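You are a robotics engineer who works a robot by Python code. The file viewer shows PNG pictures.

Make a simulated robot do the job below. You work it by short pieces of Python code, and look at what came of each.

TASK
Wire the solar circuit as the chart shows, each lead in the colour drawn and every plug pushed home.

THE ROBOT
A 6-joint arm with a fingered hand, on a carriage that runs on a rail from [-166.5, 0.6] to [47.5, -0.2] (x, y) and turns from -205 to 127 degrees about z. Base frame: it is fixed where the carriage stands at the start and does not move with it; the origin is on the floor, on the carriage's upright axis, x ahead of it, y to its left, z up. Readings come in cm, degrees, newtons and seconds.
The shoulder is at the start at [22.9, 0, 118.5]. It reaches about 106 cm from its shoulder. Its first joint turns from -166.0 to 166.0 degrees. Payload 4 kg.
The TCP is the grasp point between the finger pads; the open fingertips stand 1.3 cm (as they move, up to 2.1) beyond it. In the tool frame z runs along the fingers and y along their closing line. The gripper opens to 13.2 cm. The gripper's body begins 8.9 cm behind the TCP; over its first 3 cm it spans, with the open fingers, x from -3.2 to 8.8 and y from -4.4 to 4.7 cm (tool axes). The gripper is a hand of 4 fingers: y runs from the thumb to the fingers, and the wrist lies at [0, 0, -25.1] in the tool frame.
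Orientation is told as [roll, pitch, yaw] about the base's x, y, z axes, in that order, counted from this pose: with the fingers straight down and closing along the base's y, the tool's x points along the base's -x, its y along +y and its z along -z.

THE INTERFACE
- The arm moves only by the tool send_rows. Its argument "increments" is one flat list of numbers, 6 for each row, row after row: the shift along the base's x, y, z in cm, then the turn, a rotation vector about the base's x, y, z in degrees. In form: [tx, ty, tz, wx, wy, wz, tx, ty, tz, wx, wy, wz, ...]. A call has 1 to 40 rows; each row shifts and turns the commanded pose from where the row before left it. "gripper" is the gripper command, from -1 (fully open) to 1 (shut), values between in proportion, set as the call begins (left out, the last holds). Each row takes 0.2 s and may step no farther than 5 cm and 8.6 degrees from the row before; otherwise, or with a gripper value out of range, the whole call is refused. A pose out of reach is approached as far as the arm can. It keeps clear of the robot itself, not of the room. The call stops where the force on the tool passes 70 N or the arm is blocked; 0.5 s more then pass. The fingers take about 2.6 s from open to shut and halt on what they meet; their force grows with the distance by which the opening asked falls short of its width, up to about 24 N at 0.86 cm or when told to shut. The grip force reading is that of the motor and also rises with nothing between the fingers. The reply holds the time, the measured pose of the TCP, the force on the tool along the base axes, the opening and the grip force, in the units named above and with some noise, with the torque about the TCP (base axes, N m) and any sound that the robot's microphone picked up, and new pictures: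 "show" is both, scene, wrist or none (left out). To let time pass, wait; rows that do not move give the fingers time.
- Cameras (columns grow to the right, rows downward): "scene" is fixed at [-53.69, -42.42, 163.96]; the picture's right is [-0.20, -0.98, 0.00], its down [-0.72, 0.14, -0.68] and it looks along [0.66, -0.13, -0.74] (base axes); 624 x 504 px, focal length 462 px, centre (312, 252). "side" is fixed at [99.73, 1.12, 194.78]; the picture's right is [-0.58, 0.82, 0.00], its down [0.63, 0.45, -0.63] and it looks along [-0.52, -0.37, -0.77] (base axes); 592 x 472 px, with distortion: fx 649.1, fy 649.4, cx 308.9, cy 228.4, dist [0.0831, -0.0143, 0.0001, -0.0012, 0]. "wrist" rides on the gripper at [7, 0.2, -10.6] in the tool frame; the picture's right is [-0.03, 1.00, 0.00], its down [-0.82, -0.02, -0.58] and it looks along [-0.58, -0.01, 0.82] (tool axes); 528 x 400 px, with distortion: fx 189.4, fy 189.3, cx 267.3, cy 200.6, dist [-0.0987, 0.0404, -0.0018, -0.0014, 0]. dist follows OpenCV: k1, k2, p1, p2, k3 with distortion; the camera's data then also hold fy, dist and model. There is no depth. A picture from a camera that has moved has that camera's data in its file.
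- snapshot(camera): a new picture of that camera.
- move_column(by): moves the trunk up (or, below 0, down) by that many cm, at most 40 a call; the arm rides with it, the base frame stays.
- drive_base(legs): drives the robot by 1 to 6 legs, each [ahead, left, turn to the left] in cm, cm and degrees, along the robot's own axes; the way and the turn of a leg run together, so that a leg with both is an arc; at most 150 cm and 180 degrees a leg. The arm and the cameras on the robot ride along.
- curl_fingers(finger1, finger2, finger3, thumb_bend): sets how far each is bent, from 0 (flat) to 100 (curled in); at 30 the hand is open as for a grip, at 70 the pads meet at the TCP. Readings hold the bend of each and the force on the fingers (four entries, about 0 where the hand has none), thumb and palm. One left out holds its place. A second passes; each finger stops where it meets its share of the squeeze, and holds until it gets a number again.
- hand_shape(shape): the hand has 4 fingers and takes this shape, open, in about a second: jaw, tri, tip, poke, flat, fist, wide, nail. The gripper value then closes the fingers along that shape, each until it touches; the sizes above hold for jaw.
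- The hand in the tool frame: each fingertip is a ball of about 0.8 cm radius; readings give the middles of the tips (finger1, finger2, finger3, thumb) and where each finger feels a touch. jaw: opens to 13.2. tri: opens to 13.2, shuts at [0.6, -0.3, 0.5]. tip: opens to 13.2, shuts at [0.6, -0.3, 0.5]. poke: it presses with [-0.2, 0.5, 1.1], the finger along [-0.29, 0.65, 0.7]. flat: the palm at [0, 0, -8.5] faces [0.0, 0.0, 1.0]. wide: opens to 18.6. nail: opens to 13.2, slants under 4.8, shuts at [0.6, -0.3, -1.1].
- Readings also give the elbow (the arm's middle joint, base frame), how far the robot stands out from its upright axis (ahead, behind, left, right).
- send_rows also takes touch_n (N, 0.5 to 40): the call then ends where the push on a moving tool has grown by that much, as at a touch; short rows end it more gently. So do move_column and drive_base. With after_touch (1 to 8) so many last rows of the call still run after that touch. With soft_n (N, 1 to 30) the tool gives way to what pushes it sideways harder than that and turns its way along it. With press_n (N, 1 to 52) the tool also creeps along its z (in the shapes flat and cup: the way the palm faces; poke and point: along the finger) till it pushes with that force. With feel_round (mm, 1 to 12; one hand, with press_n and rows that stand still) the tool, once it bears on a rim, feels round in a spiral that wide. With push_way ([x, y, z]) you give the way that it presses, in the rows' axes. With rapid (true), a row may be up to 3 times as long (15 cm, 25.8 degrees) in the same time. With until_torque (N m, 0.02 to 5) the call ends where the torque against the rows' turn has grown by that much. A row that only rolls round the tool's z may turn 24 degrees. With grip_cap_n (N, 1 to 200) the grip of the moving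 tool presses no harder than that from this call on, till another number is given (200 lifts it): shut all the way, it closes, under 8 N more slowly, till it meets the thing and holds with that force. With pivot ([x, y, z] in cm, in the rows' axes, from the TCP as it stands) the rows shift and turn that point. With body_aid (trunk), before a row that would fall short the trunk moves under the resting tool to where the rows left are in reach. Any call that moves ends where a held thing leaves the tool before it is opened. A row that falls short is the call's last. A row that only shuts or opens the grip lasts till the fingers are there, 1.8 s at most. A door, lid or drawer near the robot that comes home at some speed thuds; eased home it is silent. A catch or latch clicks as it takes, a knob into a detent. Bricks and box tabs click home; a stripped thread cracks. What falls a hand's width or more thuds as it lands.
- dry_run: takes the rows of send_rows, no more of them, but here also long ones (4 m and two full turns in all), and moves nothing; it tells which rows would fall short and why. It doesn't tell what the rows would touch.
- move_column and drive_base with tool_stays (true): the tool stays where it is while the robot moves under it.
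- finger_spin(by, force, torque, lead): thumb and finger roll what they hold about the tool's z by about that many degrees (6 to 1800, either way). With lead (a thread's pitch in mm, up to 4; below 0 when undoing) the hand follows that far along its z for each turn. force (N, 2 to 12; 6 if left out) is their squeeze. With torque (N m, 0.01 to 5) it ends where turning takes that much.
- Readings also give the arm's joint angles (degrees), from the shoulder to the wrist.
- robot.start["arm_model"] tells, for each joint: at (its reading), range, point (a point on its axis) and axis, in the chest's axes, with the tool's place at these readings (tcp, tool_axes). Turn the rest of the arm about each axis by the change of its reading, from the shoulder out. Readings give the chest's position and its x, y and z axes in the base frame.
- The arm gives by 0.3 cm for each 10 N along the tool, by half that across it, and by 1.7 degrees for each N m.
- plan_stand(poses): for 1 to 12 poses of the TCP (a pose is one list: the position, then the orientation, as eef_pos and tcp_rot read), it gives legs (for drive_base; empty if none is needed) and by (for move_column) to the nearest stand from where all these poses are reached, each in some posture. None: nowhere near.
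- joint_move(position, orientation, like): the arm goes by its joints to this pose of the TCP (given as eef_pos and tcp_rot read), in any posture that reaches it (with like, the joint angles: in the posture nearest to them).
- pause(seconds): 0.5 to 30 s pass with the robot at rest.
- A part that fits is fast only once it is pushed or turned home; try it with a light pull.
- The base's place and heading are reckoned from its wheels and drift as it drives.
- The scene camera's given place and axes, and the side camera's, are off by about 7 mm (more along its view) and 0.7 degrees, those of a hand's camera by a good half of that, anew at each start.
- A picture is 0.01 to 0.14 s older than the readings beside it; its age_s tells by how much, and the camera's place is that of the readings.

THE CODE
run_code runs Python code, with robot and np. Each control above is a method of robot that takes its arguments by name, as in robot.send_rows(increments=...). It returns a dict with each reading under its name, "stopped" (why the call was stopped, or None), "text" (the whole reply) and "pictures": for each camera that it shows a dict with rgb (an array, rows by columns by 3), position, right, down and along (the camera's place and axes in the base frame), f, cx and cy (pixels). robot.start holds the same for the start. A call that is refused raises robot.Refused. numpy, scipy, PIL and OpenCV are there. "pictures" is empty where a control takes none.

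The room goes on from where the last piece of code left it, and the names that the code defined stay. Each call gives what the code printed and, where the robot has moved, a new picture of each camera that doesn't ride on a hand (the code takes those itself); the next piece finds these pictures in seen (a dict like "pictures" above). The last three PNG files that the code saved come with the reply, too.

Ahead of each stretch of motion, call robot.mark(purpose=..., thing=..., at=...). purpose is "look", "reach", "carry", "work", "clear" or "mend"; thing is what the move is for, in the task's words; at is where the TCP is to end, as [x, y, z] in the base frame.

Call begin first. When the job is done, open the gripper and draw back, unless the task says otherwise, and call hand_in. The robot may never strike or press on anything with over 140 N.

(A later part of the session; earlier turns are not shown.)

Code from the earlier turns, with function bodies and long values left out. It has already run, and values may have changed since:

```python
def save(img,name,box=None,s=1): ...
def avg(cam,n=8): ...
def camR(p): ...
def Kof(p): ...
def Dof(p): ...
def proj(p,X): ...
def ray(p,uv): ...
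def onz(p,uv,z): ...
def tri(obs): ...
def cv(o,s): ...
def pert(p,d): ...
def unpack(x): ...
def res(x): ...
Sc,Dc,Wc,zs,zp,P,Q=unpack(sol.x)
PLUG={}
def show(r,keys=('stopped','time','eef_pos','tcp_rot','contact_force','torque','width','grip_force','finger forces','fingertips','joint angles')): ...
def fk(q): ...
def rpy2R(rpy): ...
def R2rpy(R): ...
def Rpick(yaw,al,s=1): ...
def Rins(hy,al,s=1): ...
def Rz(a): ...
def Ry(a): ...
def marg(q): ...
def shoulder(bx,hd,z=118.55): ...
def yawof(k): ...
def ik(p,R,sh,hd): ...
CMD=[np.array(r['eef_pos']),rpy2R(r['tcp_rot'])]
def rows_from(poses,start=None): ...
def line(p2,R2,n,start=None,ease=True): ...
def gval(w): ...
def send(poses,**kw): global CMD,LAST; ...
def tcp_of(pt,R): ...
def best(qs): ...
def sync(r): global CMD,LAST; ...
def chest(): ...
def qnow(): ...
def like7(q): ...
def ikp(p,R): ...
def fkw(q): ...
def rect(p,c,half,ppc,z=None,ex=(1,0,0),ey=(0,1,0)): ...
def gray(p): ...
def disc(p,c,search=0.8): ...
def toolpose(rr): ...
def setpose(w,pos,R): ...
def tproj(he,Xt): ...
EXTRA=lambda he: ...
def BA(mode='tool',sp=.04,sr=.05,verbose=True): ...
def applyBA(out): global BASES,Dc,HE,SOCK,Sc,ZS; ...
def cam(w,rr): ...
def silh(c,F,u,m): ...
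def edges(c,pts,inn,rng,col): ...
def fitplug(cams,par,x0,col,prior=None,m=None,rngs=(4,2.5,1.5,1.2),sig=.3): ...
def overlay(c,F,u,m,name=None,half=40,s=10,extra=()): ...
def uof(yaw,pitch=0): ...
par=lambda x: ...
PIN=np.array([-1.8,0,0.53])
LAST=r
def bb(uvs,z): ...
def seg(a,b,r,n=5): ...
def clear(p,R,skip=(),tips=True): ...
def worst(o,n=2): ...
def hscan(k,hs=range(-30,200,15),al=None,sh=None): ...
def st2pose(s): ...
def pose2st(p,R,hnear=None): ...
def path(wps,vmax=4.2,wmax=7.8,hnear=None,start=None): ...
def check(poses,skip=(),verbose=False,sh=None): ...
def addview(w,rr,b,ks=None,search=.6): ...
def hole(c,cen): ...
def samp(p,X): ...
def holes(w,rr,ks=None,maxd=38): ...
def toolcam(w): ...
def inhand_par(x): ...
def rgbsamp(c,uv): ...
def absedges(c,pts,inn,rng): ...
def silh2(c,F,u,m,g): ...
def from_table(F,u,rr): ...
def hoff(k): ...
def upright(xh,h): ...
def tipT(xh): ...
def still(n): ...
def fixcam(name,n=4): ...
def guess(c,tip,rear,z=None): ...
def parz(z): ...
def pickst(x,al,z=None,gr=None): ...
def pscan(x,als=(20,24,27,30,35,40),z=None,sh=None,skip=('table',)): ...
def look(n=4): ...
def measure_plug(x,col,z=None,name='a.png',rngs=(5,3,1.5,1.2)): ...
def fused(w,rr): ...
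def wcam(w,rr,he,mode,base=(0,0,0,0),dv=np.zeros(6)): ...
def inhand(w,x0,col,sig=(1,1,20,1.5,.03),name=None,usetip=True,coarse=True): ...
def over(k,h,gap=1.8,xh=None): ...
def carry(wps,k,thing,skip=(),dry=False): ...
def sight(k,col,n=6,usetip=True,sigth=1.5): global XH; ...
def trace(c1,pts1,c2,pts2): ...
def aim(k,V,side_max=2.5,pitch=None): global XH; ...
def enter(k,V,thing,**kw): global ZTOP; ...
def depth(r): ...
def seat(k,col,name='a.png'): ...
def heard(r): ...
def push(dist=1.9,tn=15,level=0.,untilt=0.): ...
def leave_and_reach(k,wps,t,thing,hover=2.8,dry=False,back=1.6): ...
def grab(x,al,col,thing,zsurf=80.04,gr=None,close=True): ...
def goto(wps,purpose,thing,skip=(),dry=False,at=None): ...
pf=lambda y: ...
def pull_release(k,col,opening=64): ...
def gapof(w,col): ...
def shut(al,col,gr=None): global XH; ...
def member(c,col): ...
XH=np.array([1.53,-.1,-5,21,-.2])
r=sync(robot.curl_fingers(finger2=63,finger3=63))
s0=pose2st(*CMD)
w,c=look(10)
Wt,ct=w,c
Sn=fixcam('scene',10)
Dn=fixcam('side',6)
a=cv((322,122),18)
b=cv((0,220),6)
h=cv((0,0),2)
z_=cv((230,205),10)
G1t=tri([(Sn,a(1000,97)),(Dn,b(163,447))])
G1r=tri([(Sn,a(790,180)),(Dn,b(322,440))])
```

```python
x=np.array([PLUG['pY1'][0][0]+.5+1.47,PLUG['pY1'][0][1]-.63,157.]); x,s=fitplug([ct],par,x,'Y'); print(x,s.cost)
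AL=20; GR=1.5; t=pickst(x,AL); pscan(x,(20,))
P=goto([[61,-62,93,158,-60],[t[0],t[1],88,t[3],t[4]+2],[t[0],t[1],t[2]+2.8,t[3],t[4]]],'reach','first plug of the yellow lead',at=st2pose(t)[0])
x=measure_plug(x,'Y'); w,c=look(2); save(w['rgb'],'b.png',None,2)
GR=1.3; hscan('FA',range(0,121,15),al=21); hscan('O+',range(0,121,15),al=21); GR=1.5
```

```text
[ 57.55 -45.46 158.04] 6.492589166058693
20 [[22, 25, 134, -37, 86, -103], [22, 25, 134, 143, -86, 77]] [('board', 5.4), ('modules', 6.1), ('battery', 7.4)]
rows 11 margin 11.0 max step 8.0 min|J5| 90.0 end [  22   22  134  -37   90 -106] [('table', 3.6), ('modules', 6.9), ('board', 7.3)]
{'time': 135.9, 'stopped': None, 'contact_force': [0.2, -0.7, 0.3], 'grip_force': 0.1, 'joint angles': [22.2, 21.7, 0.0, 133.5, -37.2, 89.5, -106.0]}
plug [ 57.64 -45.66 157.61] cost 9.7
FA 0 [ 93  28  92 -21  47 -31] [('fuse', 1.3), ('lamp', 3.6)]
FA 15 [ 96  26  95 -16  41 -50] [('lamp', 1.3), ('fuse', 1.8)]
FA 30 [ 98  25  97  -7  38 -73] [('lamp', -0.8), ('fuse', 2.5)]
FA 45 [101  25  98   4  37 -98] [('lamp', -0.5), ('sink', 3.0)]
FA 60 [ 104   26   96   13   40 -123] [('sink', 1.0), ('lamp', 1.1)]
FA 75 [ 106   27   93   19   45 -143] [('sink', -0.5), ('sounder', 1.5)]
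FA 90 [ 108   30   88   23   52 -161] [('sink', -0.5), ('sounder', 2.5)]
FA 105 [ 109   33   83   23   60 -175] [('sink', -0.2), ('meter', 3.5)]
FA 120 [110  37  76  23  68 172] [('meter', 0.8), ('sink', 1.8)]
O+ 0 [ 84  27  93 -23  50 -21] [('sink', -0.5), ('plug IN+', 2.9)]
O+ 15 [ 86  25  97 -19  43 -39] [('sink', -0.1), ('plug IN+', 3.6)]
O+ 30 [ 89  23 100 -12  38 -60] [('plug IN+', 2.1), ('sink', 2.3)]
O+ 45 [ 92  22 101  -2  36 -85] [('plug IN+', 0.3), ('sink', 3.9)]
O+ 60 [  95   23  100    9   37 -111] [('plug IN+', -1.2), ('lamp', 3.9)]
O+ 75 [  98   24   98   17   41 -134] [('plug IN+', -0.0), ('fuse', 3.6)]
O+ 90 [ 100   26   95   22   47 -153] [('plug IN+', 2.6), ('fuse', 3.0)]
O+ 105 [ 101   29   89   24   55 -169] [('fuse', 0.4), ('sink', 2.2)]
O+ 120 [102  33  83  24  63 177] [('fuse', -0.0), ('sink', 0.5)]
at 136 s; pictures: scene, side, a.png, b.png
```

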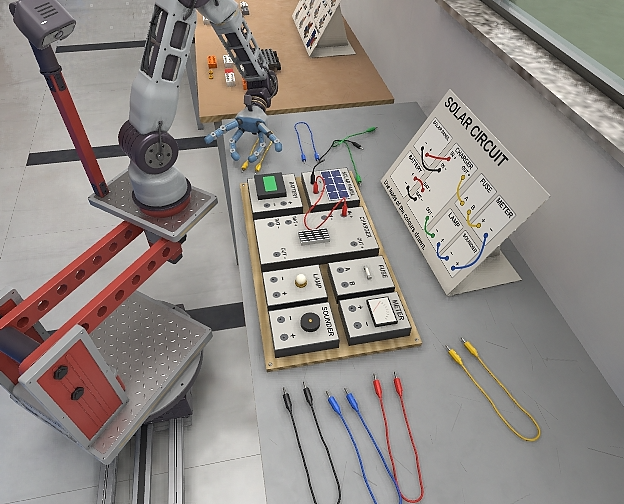

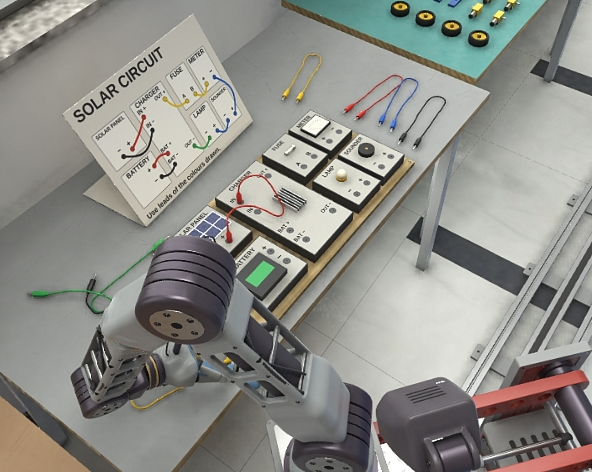

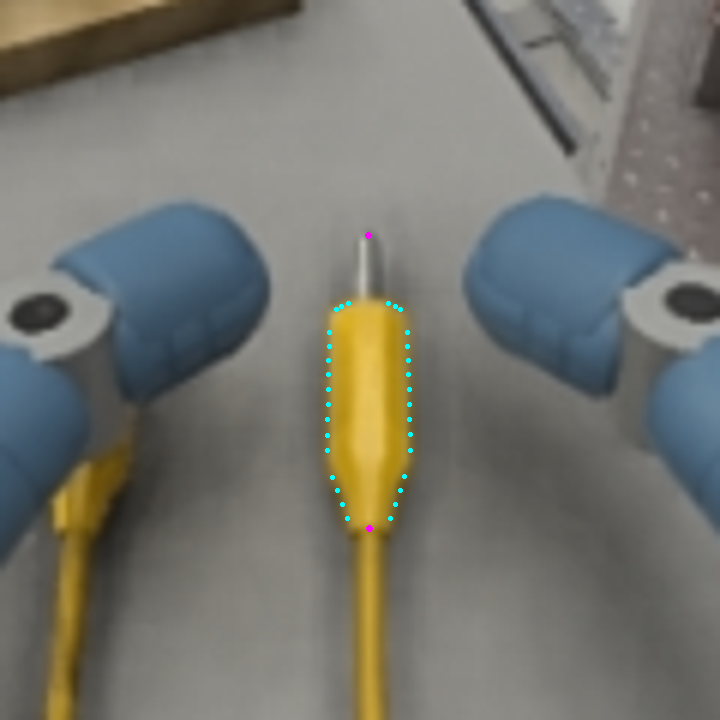

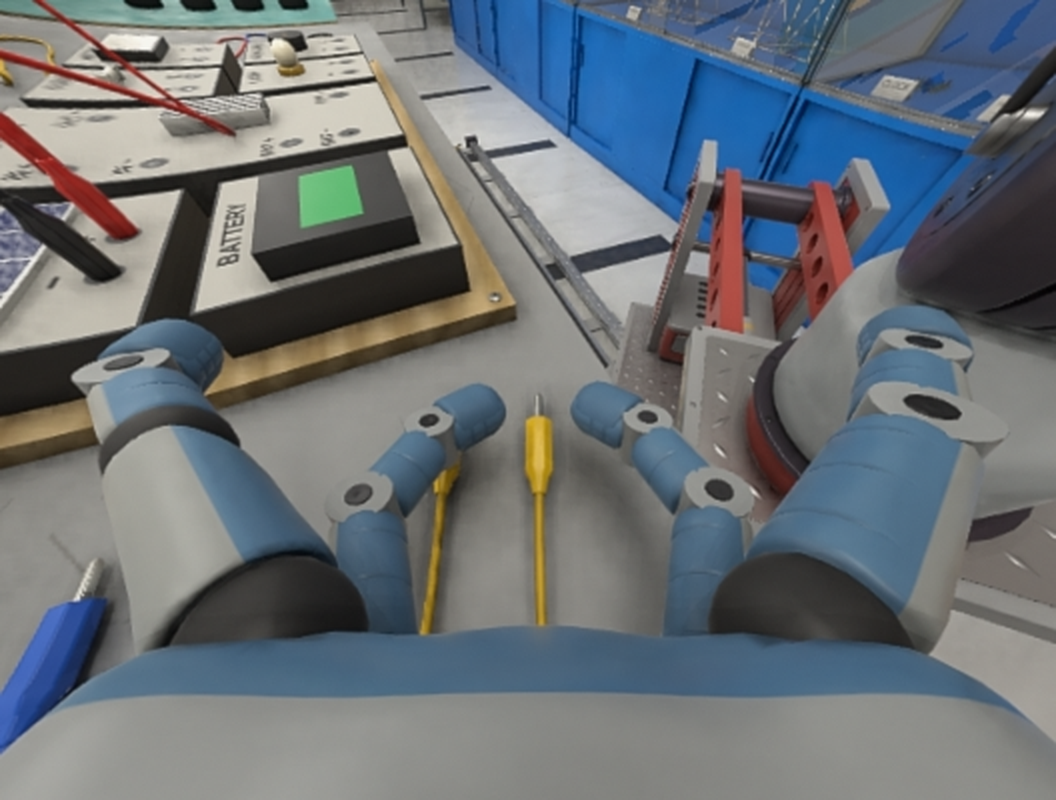

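```python
CURL=90
def shut(al,col,gr=None):
    global XH
    r=robot.curl_fingers(finger2=CURL,finger3=CURL); sync(r); print(r['finger forces'],r['fingertips'][1:3],r.get('touch'))
    w,c=look(2); XH,cost,im=inhand(w,[(gr or GR)-.05,0,0,al,-.25],col,sig=(1,1,20,.3,.02),name='a.png'); print('in hand',XH,round(cost,1)); return r['grip_force']>4
def grab(x,al,col,thing,zsurf=80.04,gr=None,close=True,tol=.2):
    t=pickst(x,al,zsurf,gr); p,R=st2pose(t)
    robot.mark(purpose='reach',thing=thing,at=list(map(float,p)))
    w=robot.snapshot(camera='wrist')['pictures']['wrist']; pf,Rf=fused(w,LAST)
    p=CMD[0]+p-pf; R=R@Rf.T@CMD[1]
    dz=CMD[0][2]-p[2]; top=min(1.2,dz*.5); n=max(2,int(np.ceil((dz-top)/.5)))
    P=line(p+[0,0,top],R,n,ease=False)+[(p+[0,0,h],R) for h in (.8,.45,.25,.12,0,-.1,-.2,-.3) if h<top]
    r=send(P,touch_n=1.8); w=robot.snapshot(camera='wrist')['pictures']['wrist']; pm,Rm=fused(w,r); zp_=(pm+Rm@PIN)[2]; print('touch',r['stopped'] is not None,'pinch z',round(zp_,2),r['contact_force'],r['finger forces'],r.get('touch'))
    if zp_>zsurf+.8+tol or not close:
        w,c=look(); save(w['rgb'],'a.png',(150,130,390,330),4); print('NOT CLOSED'); return False
    for i in range(2):
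        f=max(r['finger forces'][1:3])
        if f<.5: break
        r=send([(CMD[0]+[0,0,.035+.035*f],CMD[1])]*2); print('eased',r['finger forces'])
    if max(r['finger forces'])>.7: print('NOT CLOSED'); return False
    return shut(al,col,gr)
r=robot.curl_fingers(finger2=65,finger3=65); LAST=r
grab(x,AL,'Y','first plug of the yellow lead')
s0=pose2st(*CMD)
WP=[[s0[0]-1,s0[1],86,s0[3],s0[4]],[48,-48,94,158,-66],[28,-51,97,140,-52],[4,-56,97,95,-25]]
P=carry(WP,'FA','',dry=True)
```

```text
touch True pinch z 81.29 [0.1, -0.6, 0.9] [0.0, 0.0, 0.3, 0.0, 0.0, 0.0] [None, None, [-2.41, -3.59, -0.38], None]
NOT CLOSED
rows 18 margin 3.0 max step 14.0 min|J5| 83.0 end [ 103   53   27  -23  112 -154] [('table', 3.2), ('modules', 6.5), ('board', 6.8)]
at 139 s; pictures: scene, side, a.png
```

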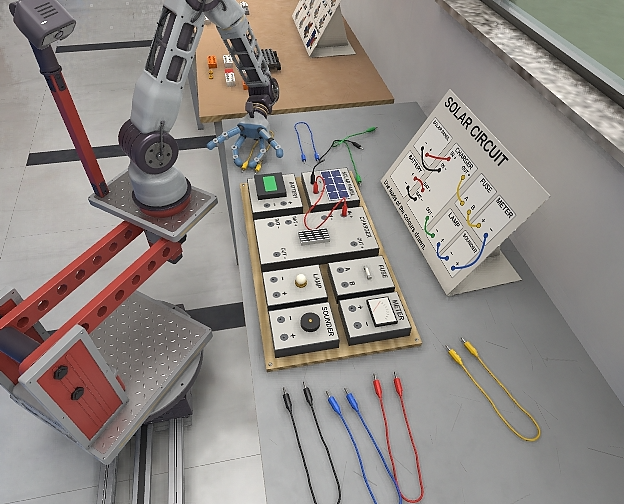

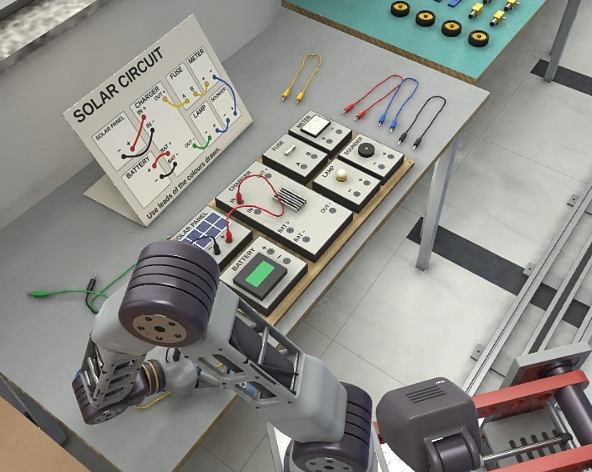

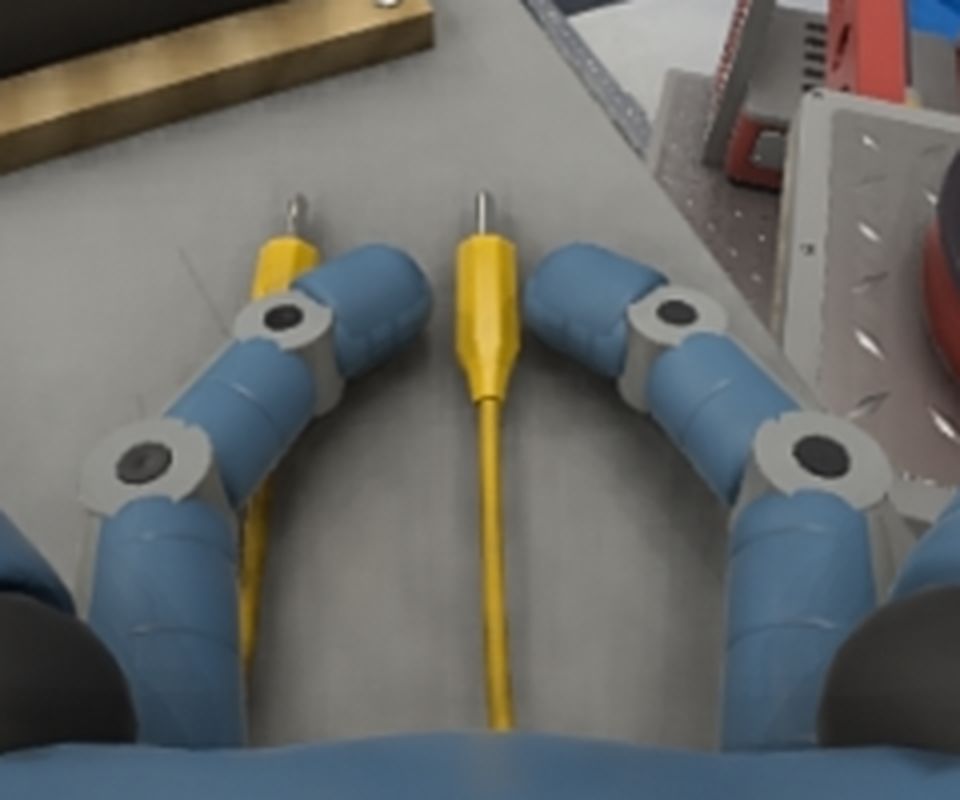

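```python
p0,R=CMD; yv=R[:,1]; uv=uof(x[2])
r=send([(p0+yv*.2-uv*.1,R),(p0+yv*.38-uv*.15-[0,0,.1],R)]+[(p0+yv*.38-uv*.15-[0,0,h],R) for h in(.25,.38,.5,.6,.7)],touch_n=3)
w,c=look(2); print(pose2st(*w['fz']),r['stopped'],r['contact_force'],r['finger forces'],r.get('touch')); save(w['rgb'],'a.png',(150,130,390,330),4)
```

```text
[ 59.29 -46.07  80.86 157.7  -70.25] stopped in row 6: the force on the tool changed by as much as was asked; the commanded pose now lies on the row's line, as far along as the tool got [0.0, 0.4, 1.2] [0.0, 1.6, 0.0, 0.0, 0.0, 0.0] [None, [-2.43, 1.51, 1.37], None, None]
at 141 s; pictures: scene, side, a.png
```

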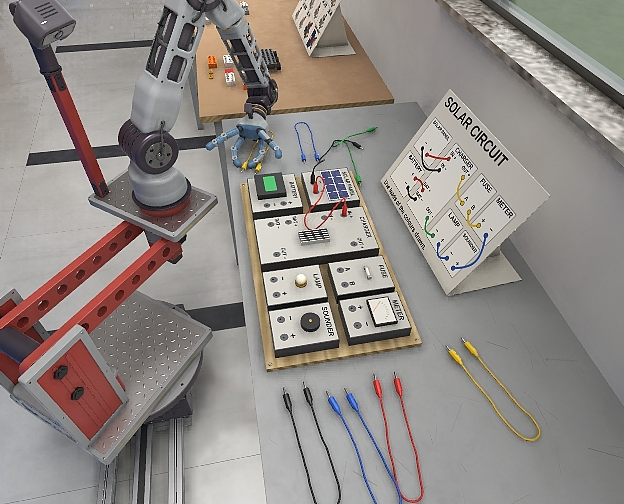

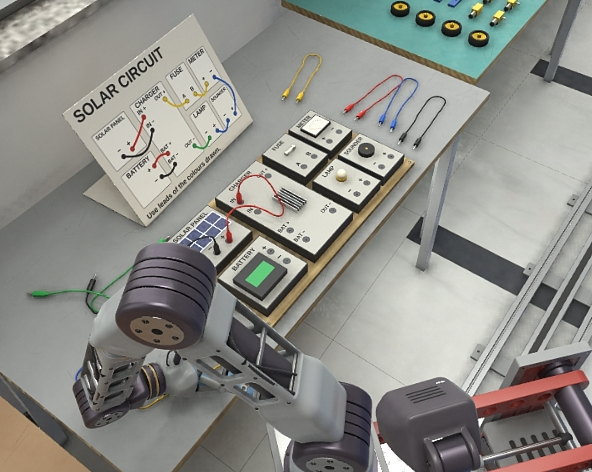

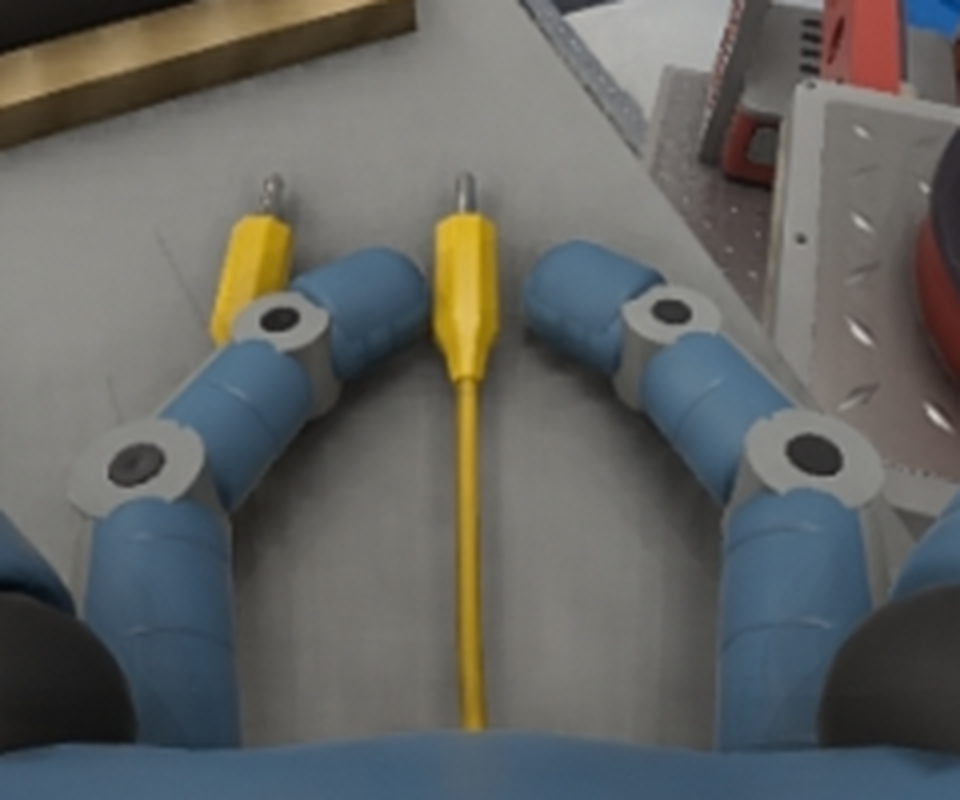

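```python
p0,R=CMD
r=send([(p0+[0,0,.07],R),(p0-yv*.2+uv*.12+[0,0,.07],R),(p0-yv*.2+uv*.12+[0,0,.07],R)]); print(r['finger forces'])
if max(r['finger forces'])<.7: shut(AL,'Y')
s0=pose2st(*CMD)
WP=[[s0[0]-1,s0[1],86,s0[3],s0[4]],[48,-48,94,158,-66],[28,-51,97,135,-48],[5,-56,96,75,-10]]
P=carry(WP,'FA','',dry=True)
```

```text
[0.0, 0.0, 0.1, 0.0, 0.0, 0.0]
[0.1, 7.4, 7.4, 0.1, 0.0, 0.0] [[-1.78, 1.08, 0.38], [-1.86, -1.22, 0.38]] [None, [-1.92, 0.52, 0.45], [-1.86, -0.55, 0.56], None]
in hand [ 1.51 -0.05  1.53 19.94 -0.26] 8.2
rows 20 margin 14.0 max step 8.0 min|J5| 84.0 end [ 107   43   46   -7   99 -132] [('table', 2.7), ('modules', 6.6), ('board', 6.7)]
at 142 s; pictures: scene, side, a.png
```

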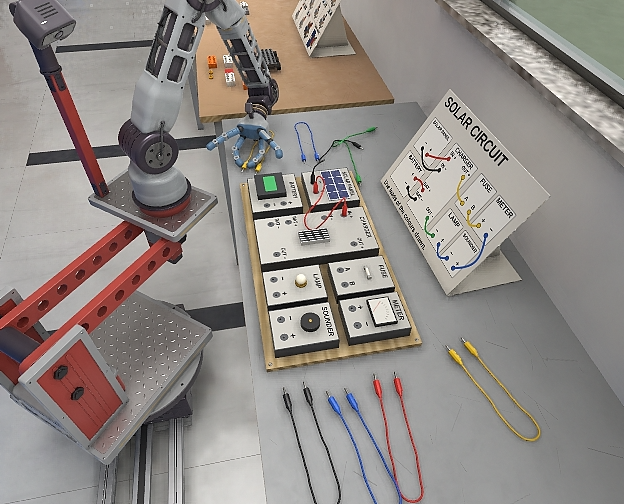

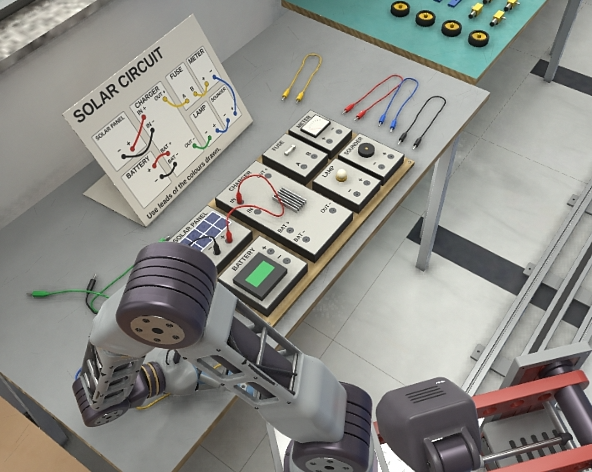

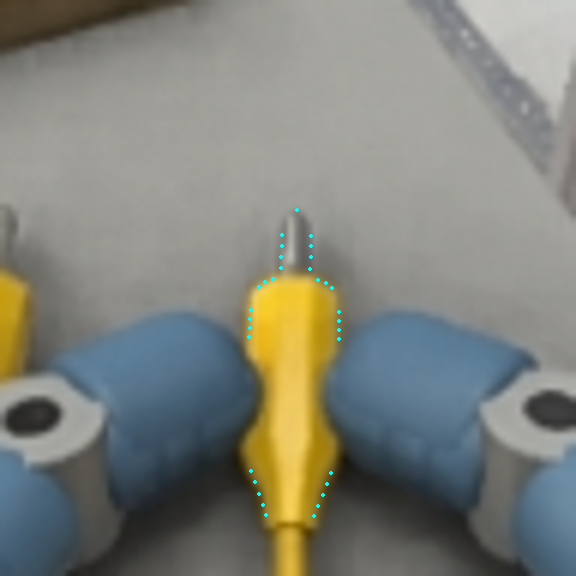

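```python
WP[-1]=[6.5,-56,96,75,-10]
P=carry(WP,'FA','yellow lead, plug for FUSE A')
print(LAST['time'],LAST['finger forces'],LAST.get('touch'))
Sn=fixcam('scene',1); save(Sn['rgb'],'a.png',(225,140,365,290),7)
w,c=look(1); save(w['rgb'],'b.png',None,2)
```

```text
rows 20 margin 14.0 max step 8.0 min|J5| 84.0 end [ 106   40   51   -7   96 -132] [('table', 2.7), ('modules', 6.6), ('board', 6.7)]
{'stopped': None, 'contact_force': [-0.3, -0.1, 0.2], 'grip_force': 6.5, 'joint angles': [106.4, 40.1, 0.0, 50.9, -6.4, 96.5, -131.4]}
146.6 [0.0, 6.6, 5.9, 0.0, 0.1, 0.1] [None, [-2.12, 0.49, 0.42], [-2.05, -0.62, 0.48], None]
at 148 s; pictures: scene, side, a.png, b.png
```

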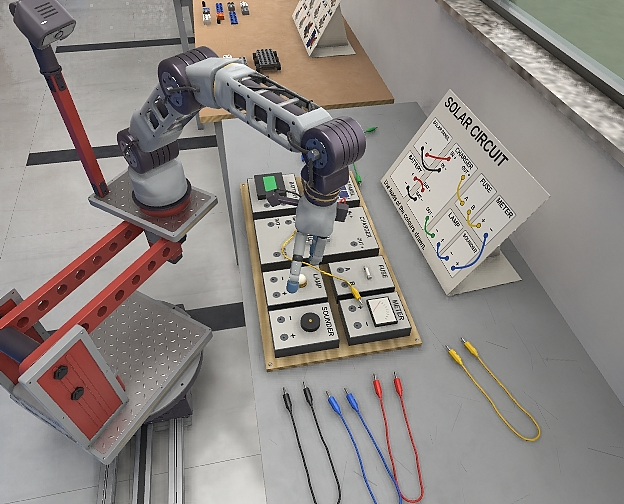

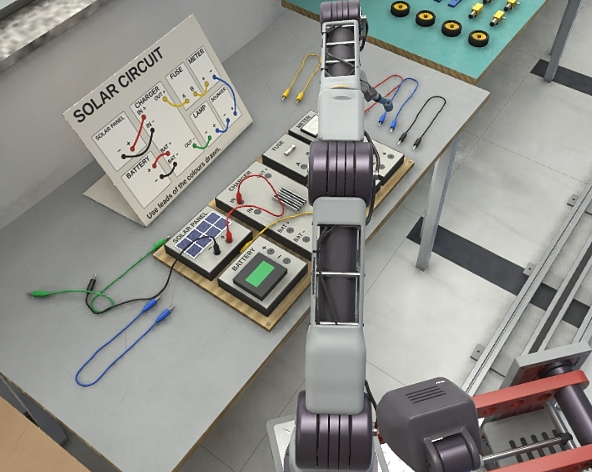

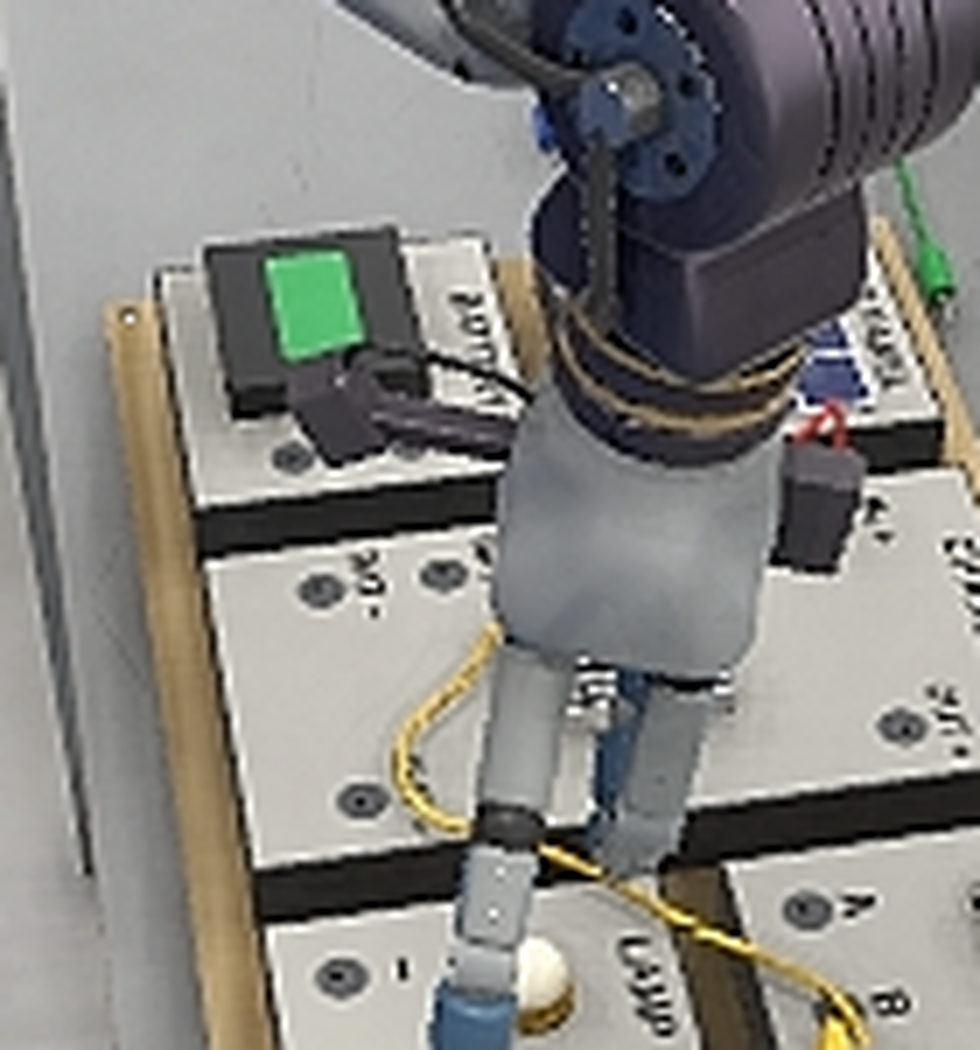

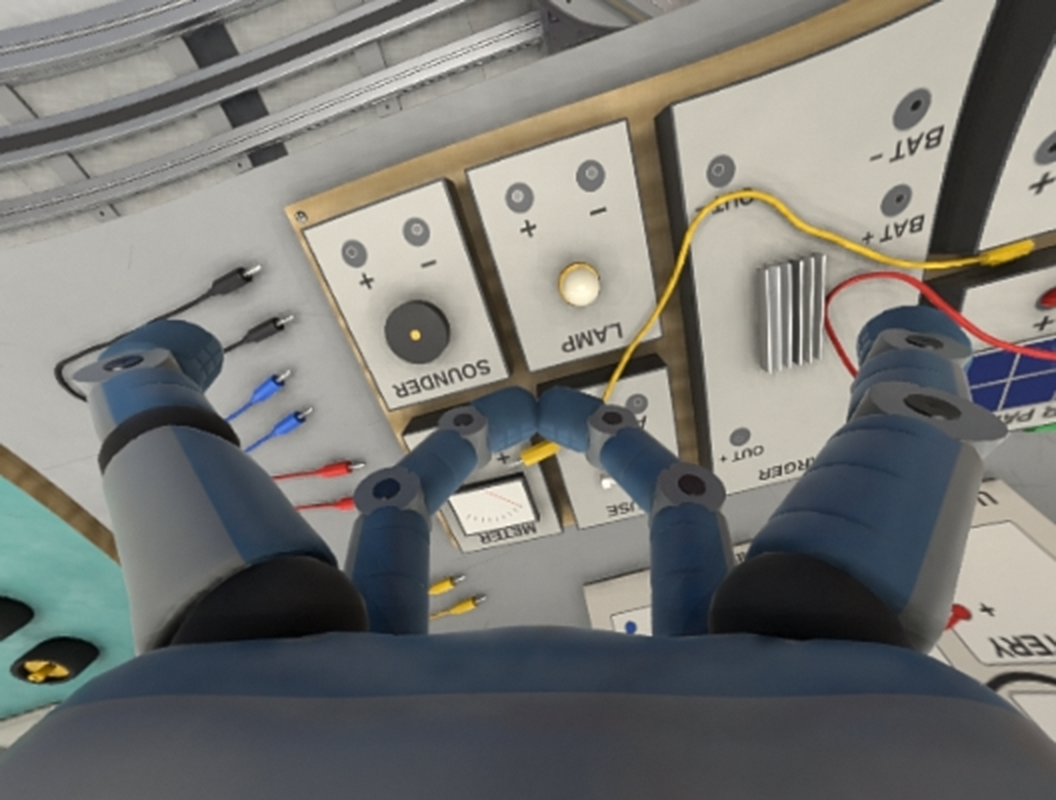

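```python
robot.mark(purpose='mend',thing='yellow plug that slipped onto the fuse module',at=[6,-64,86])
r=sync(robot.curl_fingers(finger2=64,finger3=64)); show(r,('time','fingertips'))
w,c=look(6); Wy,cy=w,c; save(w['rgb'],'a.png',(230,170,350,270),9)
Sn=fixcam('scene',6); save(Sn['rgb'],'b.png',(330,265,390,315),16)
Dn=fixcam('side',6); save(Dn['rgb'],'c.png',(215,200,315,280),10)
```

```text
{'time': 148.4, 'fingertips': [[1.84, 10.15, -1.28], [-1.86, 1.87, 0.52], [-1.77, -1.83, 0.48], [1.82, -10.0, -1.4]]}
at 148 s; pictures: scene, side, a.png, b.png, c.png
```

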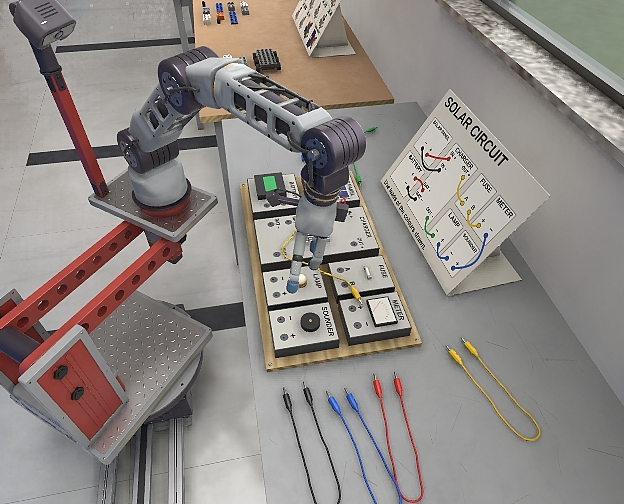

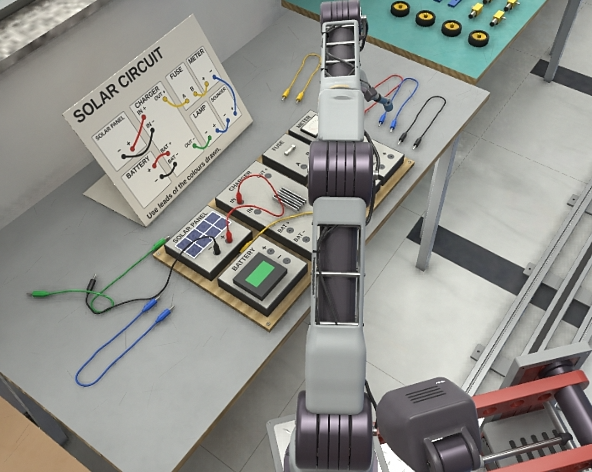

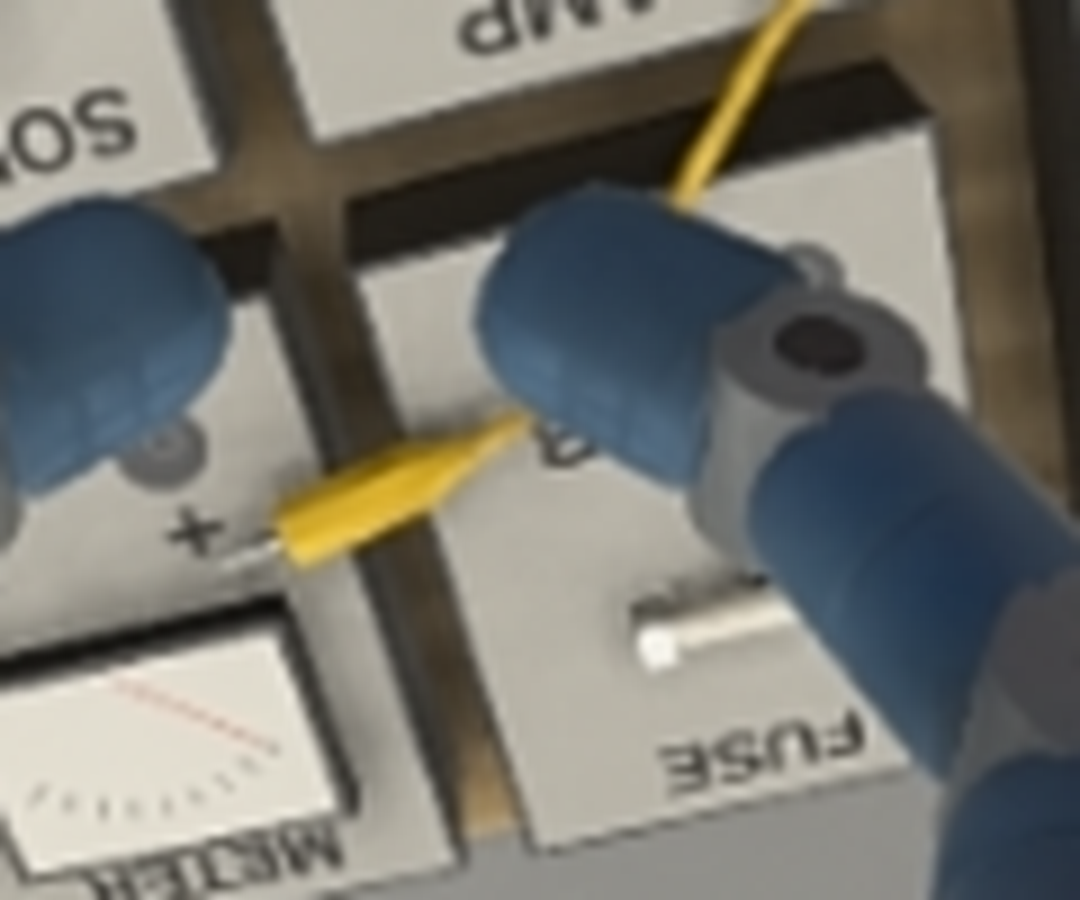

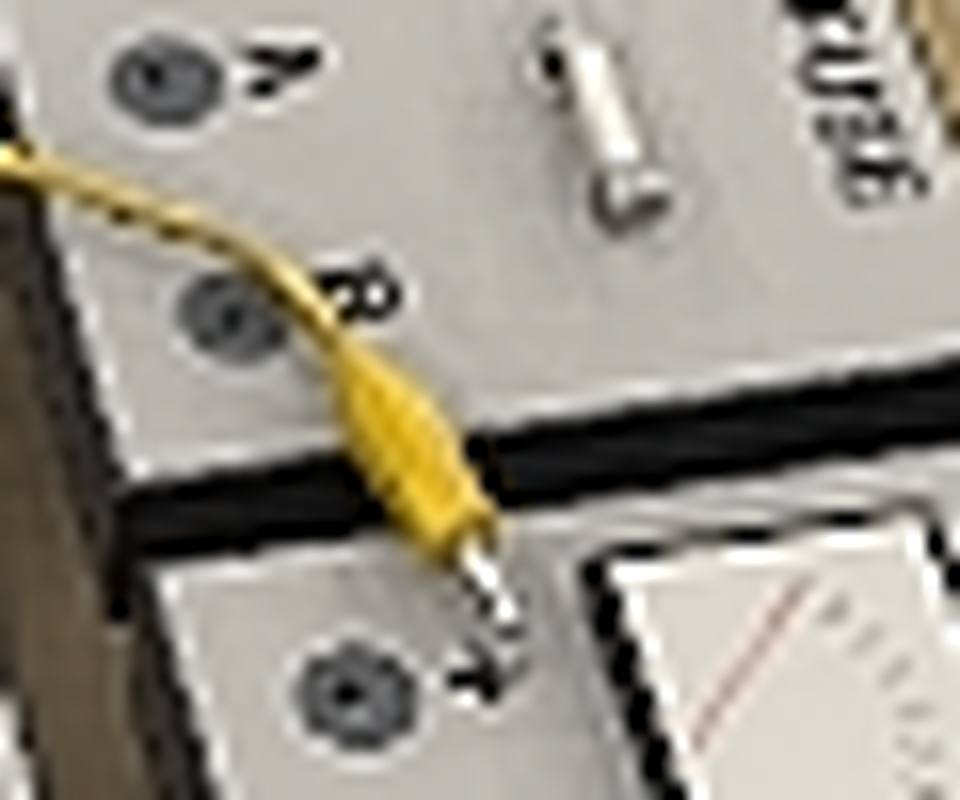

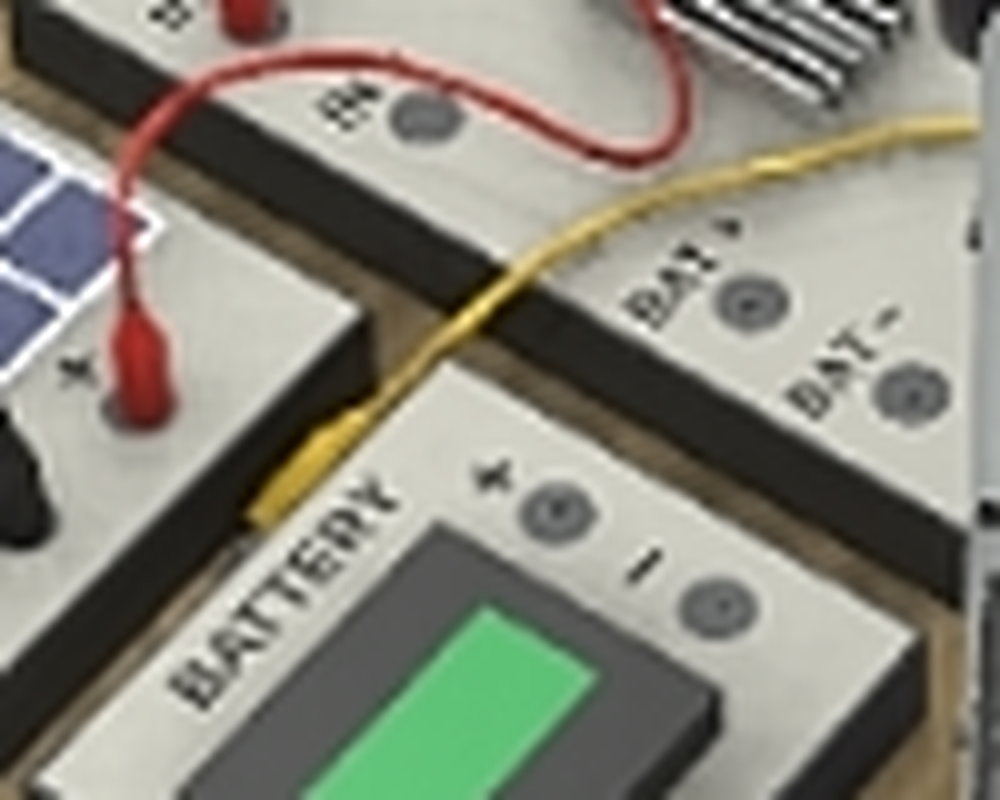

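```python
a=cv((230,170),9); b=cv((330,265),16); d=cv((215,200),10)
T=[tri([(cy,a(*p)),(Sn,b(*q))]) for p,q in(((215,563),(512,622)),((289,543),(463,543)),((487,440),(338,352)))]
for t_ in T: print(t_)
dv=T[0][0]-T[2][0]; y0=[*T[1][0],np.degrees(np.arctan2(dv[1],dv[0]))%360,np.degrees(np.arcsin(dv[2]/np.linalg.norm(dv)))]
y,s=fitplug([cy,Sn],pf,y0,'Y',rngs=(1.5,1.,1.)); print(y0,y,s.cost)
h=cv((0,0),2); print('Y2',tri([(Dn,d(365,412)),(cy,h(982,260))]),tri([(Dn,d(255,522)),(cy,h(1034,246))]))
x=np.array([y[0],y[1],y[3]])
for al in (22,26,30,34):
    t=pickst(x,al,ZS-.2); p,R=st2pose(t); print(al,np.round(ikp(p,R)),worst(clear(p,R,('modules',)),4))
overlay(cy,*pf(y),'a.png',half=25,s=12);
```

```text
(array([  1.43, -65.24,  84.89]), [0.0344475165644636, 0.034447516564471724])
(array([  2.75, -65.01,  85.02]), [0.06175579124218009, 0.061755791242154294])
(array([  6.39, -64.25,  84.67]), [0.016772241646996353, 0.016772241646998236])
[np.float64(2.7543963781529035), np.float64(-65.00656893464758), np.float64(85.0168248856332), np.float64(191.24299113844256), np.float64(2.421462208281953)] [  2.81 -65.16  84.59 197.34 -10.01] 18.04287762072455
Y2 (array([ 36.02, -59.84,  83.24]), [0.01219747143823981, 0.012197471438203461]) (array([ 39.38, -60.19,  82.57]), [0.05918368153100888, 0.05918368153099815])
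22 [  94.   31.  111. -132.   37. -120.] [('fuse', -0.3), ('meter', 1.7), ('sounder', 2.6), ('lamp', 2.6)]
26 [  95.   30.  109. -126.   31. -126.] [('fuse', -0.1), ('meter', 1.7), ('sounder', 2.5), ('board', 2.7)]
30 [  95.   30.  107. -117.   27. -135.] [('fuse', 0.1), ('meter', 1.7), ('sounder', 2.5), ('board', 2.7)]
34 [  96.   29.  104. -105.   23. -148.] [('fuse', 0.2), ('meter', 1.7), ('sounder', 2.5), ('board', 2.7)]
at 148 s; pictures: a.png
```

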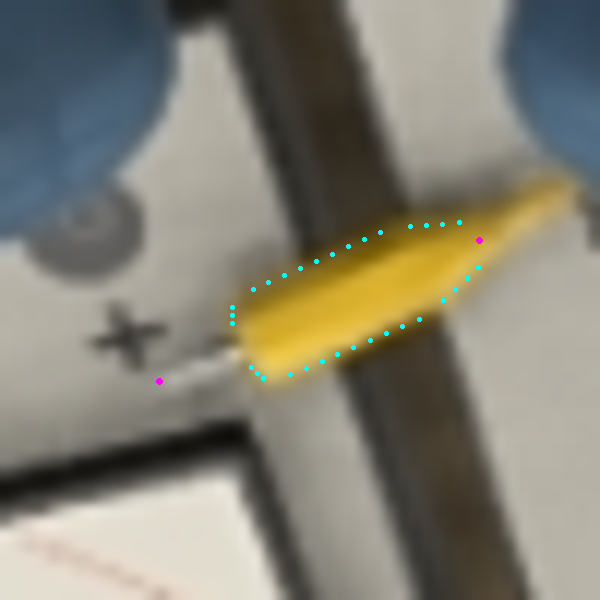

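```python
E=cv((20,215),4.5); pts=onz(Dc,[E(*p) for p in[(918,661),(840,712),(740,770),(680,797),(620,832),(575,862),(540,872),(512,858),(505,830),(520,795),(570,760),(635,715),(740,668),(810,628),(878,590)]],80.25)
print('cable length',np.linalg.norm(np.diff(pts,axis=0),axis=1).sum())
GR=1.2; hscan('FA',range(0,71,10),al=29); hscan('FA',range(50,71,5),al=21); GR=1.5
x=np.array([2.85,-65.05,193.]); AL=30; t=pickst(x,AL,ZS)
P=goto([[6,-60,95.5,130,-38],[t[0],t[1],92,183,-56],[t[0],t[1],t[2]+2.6,t[3],t[4]]],'mend','yellow plug that slipped onto the fuse module')
x=measure_plug(x,'Y',ZS+.58); w,c=look(2); save(w['rgb'],'b.png',None,2)
```

```text
cable length 38.455334521893434
FA 0 [ 91  27  97 -34  41 -18] [('fuse', 1.2), ('sink', 3.4)]
FA 10 [ 93  25 100 -31  35 -30] [('fuse', 1.6), ('lamp', 2.2)]
FA 20 [ 95  23 103 -25  29 -46] [('lamp', 0.4), ('fuse', 2.0)]
FA 30 [ 98  22 104 -14  26 -66] [('lamp', -0.7), ('fuse', 2.6)]
FA 40 [100  22 105   0  24 -90] [('lamp', -0.9), ('sink', 2.7)]
FA 50 [ 103   22  104   14   26 -114] [('lamp', -0.6), ('sink', 1.7)]
FA 60 [ 105   23  103   25   29 -134] [('lamp', 0.3), ('sink', 0.5)]
FA 70 [ 108   25  100   31   35 -150] [('sink', -0.9), ('lamp', 1.2)]
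FA 50 [ 102   25   97    7   37 -107] [('lamp', -0.0), ('sink', 2.3)]
FA 55 [ 103   25   97   10   38 -115] [('lamp', 0.6), ('sink', 1.7)]
FA 60 [ 104   26   96   13   40 -123] [('sink', 1.0), ('lamp', 1.0)]
FA 65 [ 105   26   95   16   41 -130] [('sink', 0.1), ('lamp', 1.5)]
FA 70 [ 106   27   94   18   43 -137] [('sink', -0.6), ('sounder', 1.9)]
rows 18 margin -5.0 max step 17.0 min|J5| 29.0 end [  94   28  104 -103   29 -147] [('fuse', 2.8), ('modules', 3.8), ('lamp', 4.1)]
plug [  2.79 -65.14 193.2 ] cost 11.2
at 148 s; pictures: a.png, b.png
```

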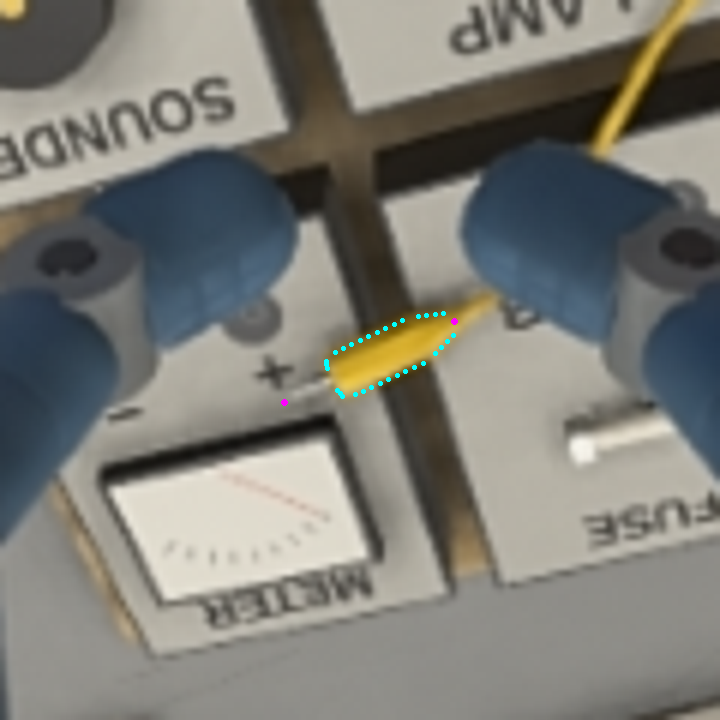

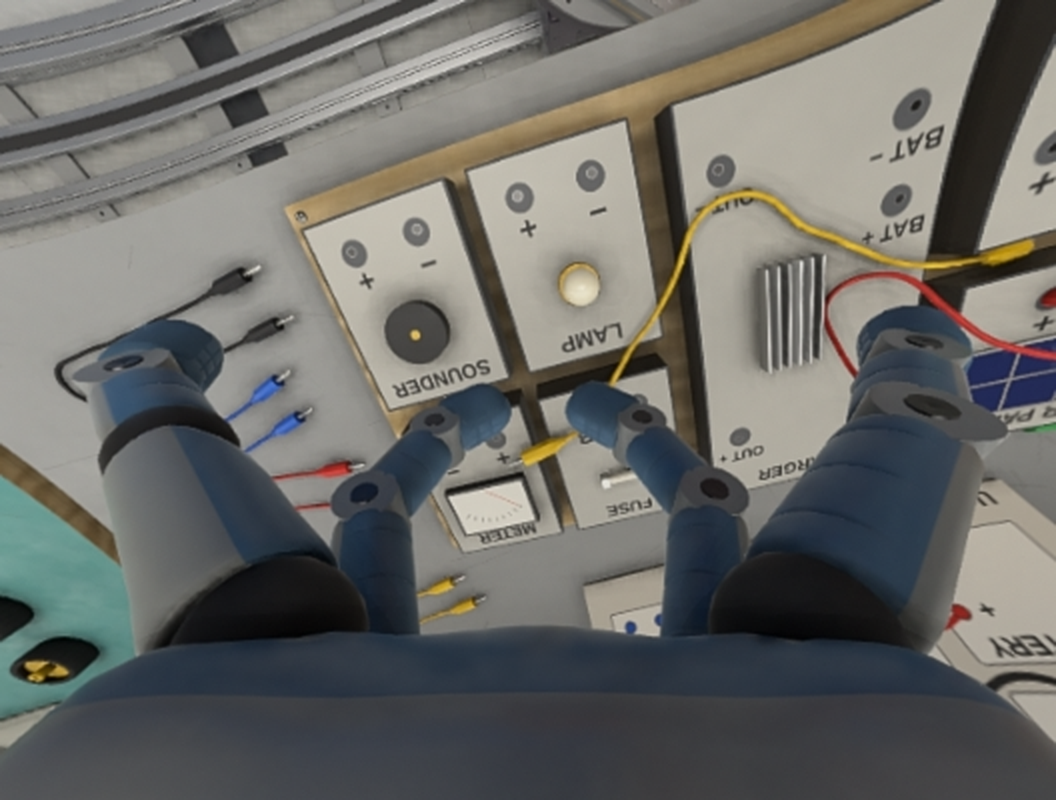

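```python
t=pickst(x,AL,ZS)
P=goto([[6,-59,95,118,-52],[t[0],t[1],91.5,178,-61],[t[0],t[1],t[2]+2.6,t[3],t[4]]],'mend','yellow plug that slipped onto the fuse module')
x=measure_plug(x,'Y',ZS+.58); w,c=look(2); save(w['rgb'],'b.png',None,2)
```

```text
rows 19 margin -3.0 max step 11.0 min|J5| 29.0 end [  94   28  104 -103   29 -147] [('fuse', 2.8), ('modules', 3.8), ('lamp', 4.2)]
plug [  2.79 -65.12 192.86] cost 11.3
at 148 s; pictures: a.png, b.png
```

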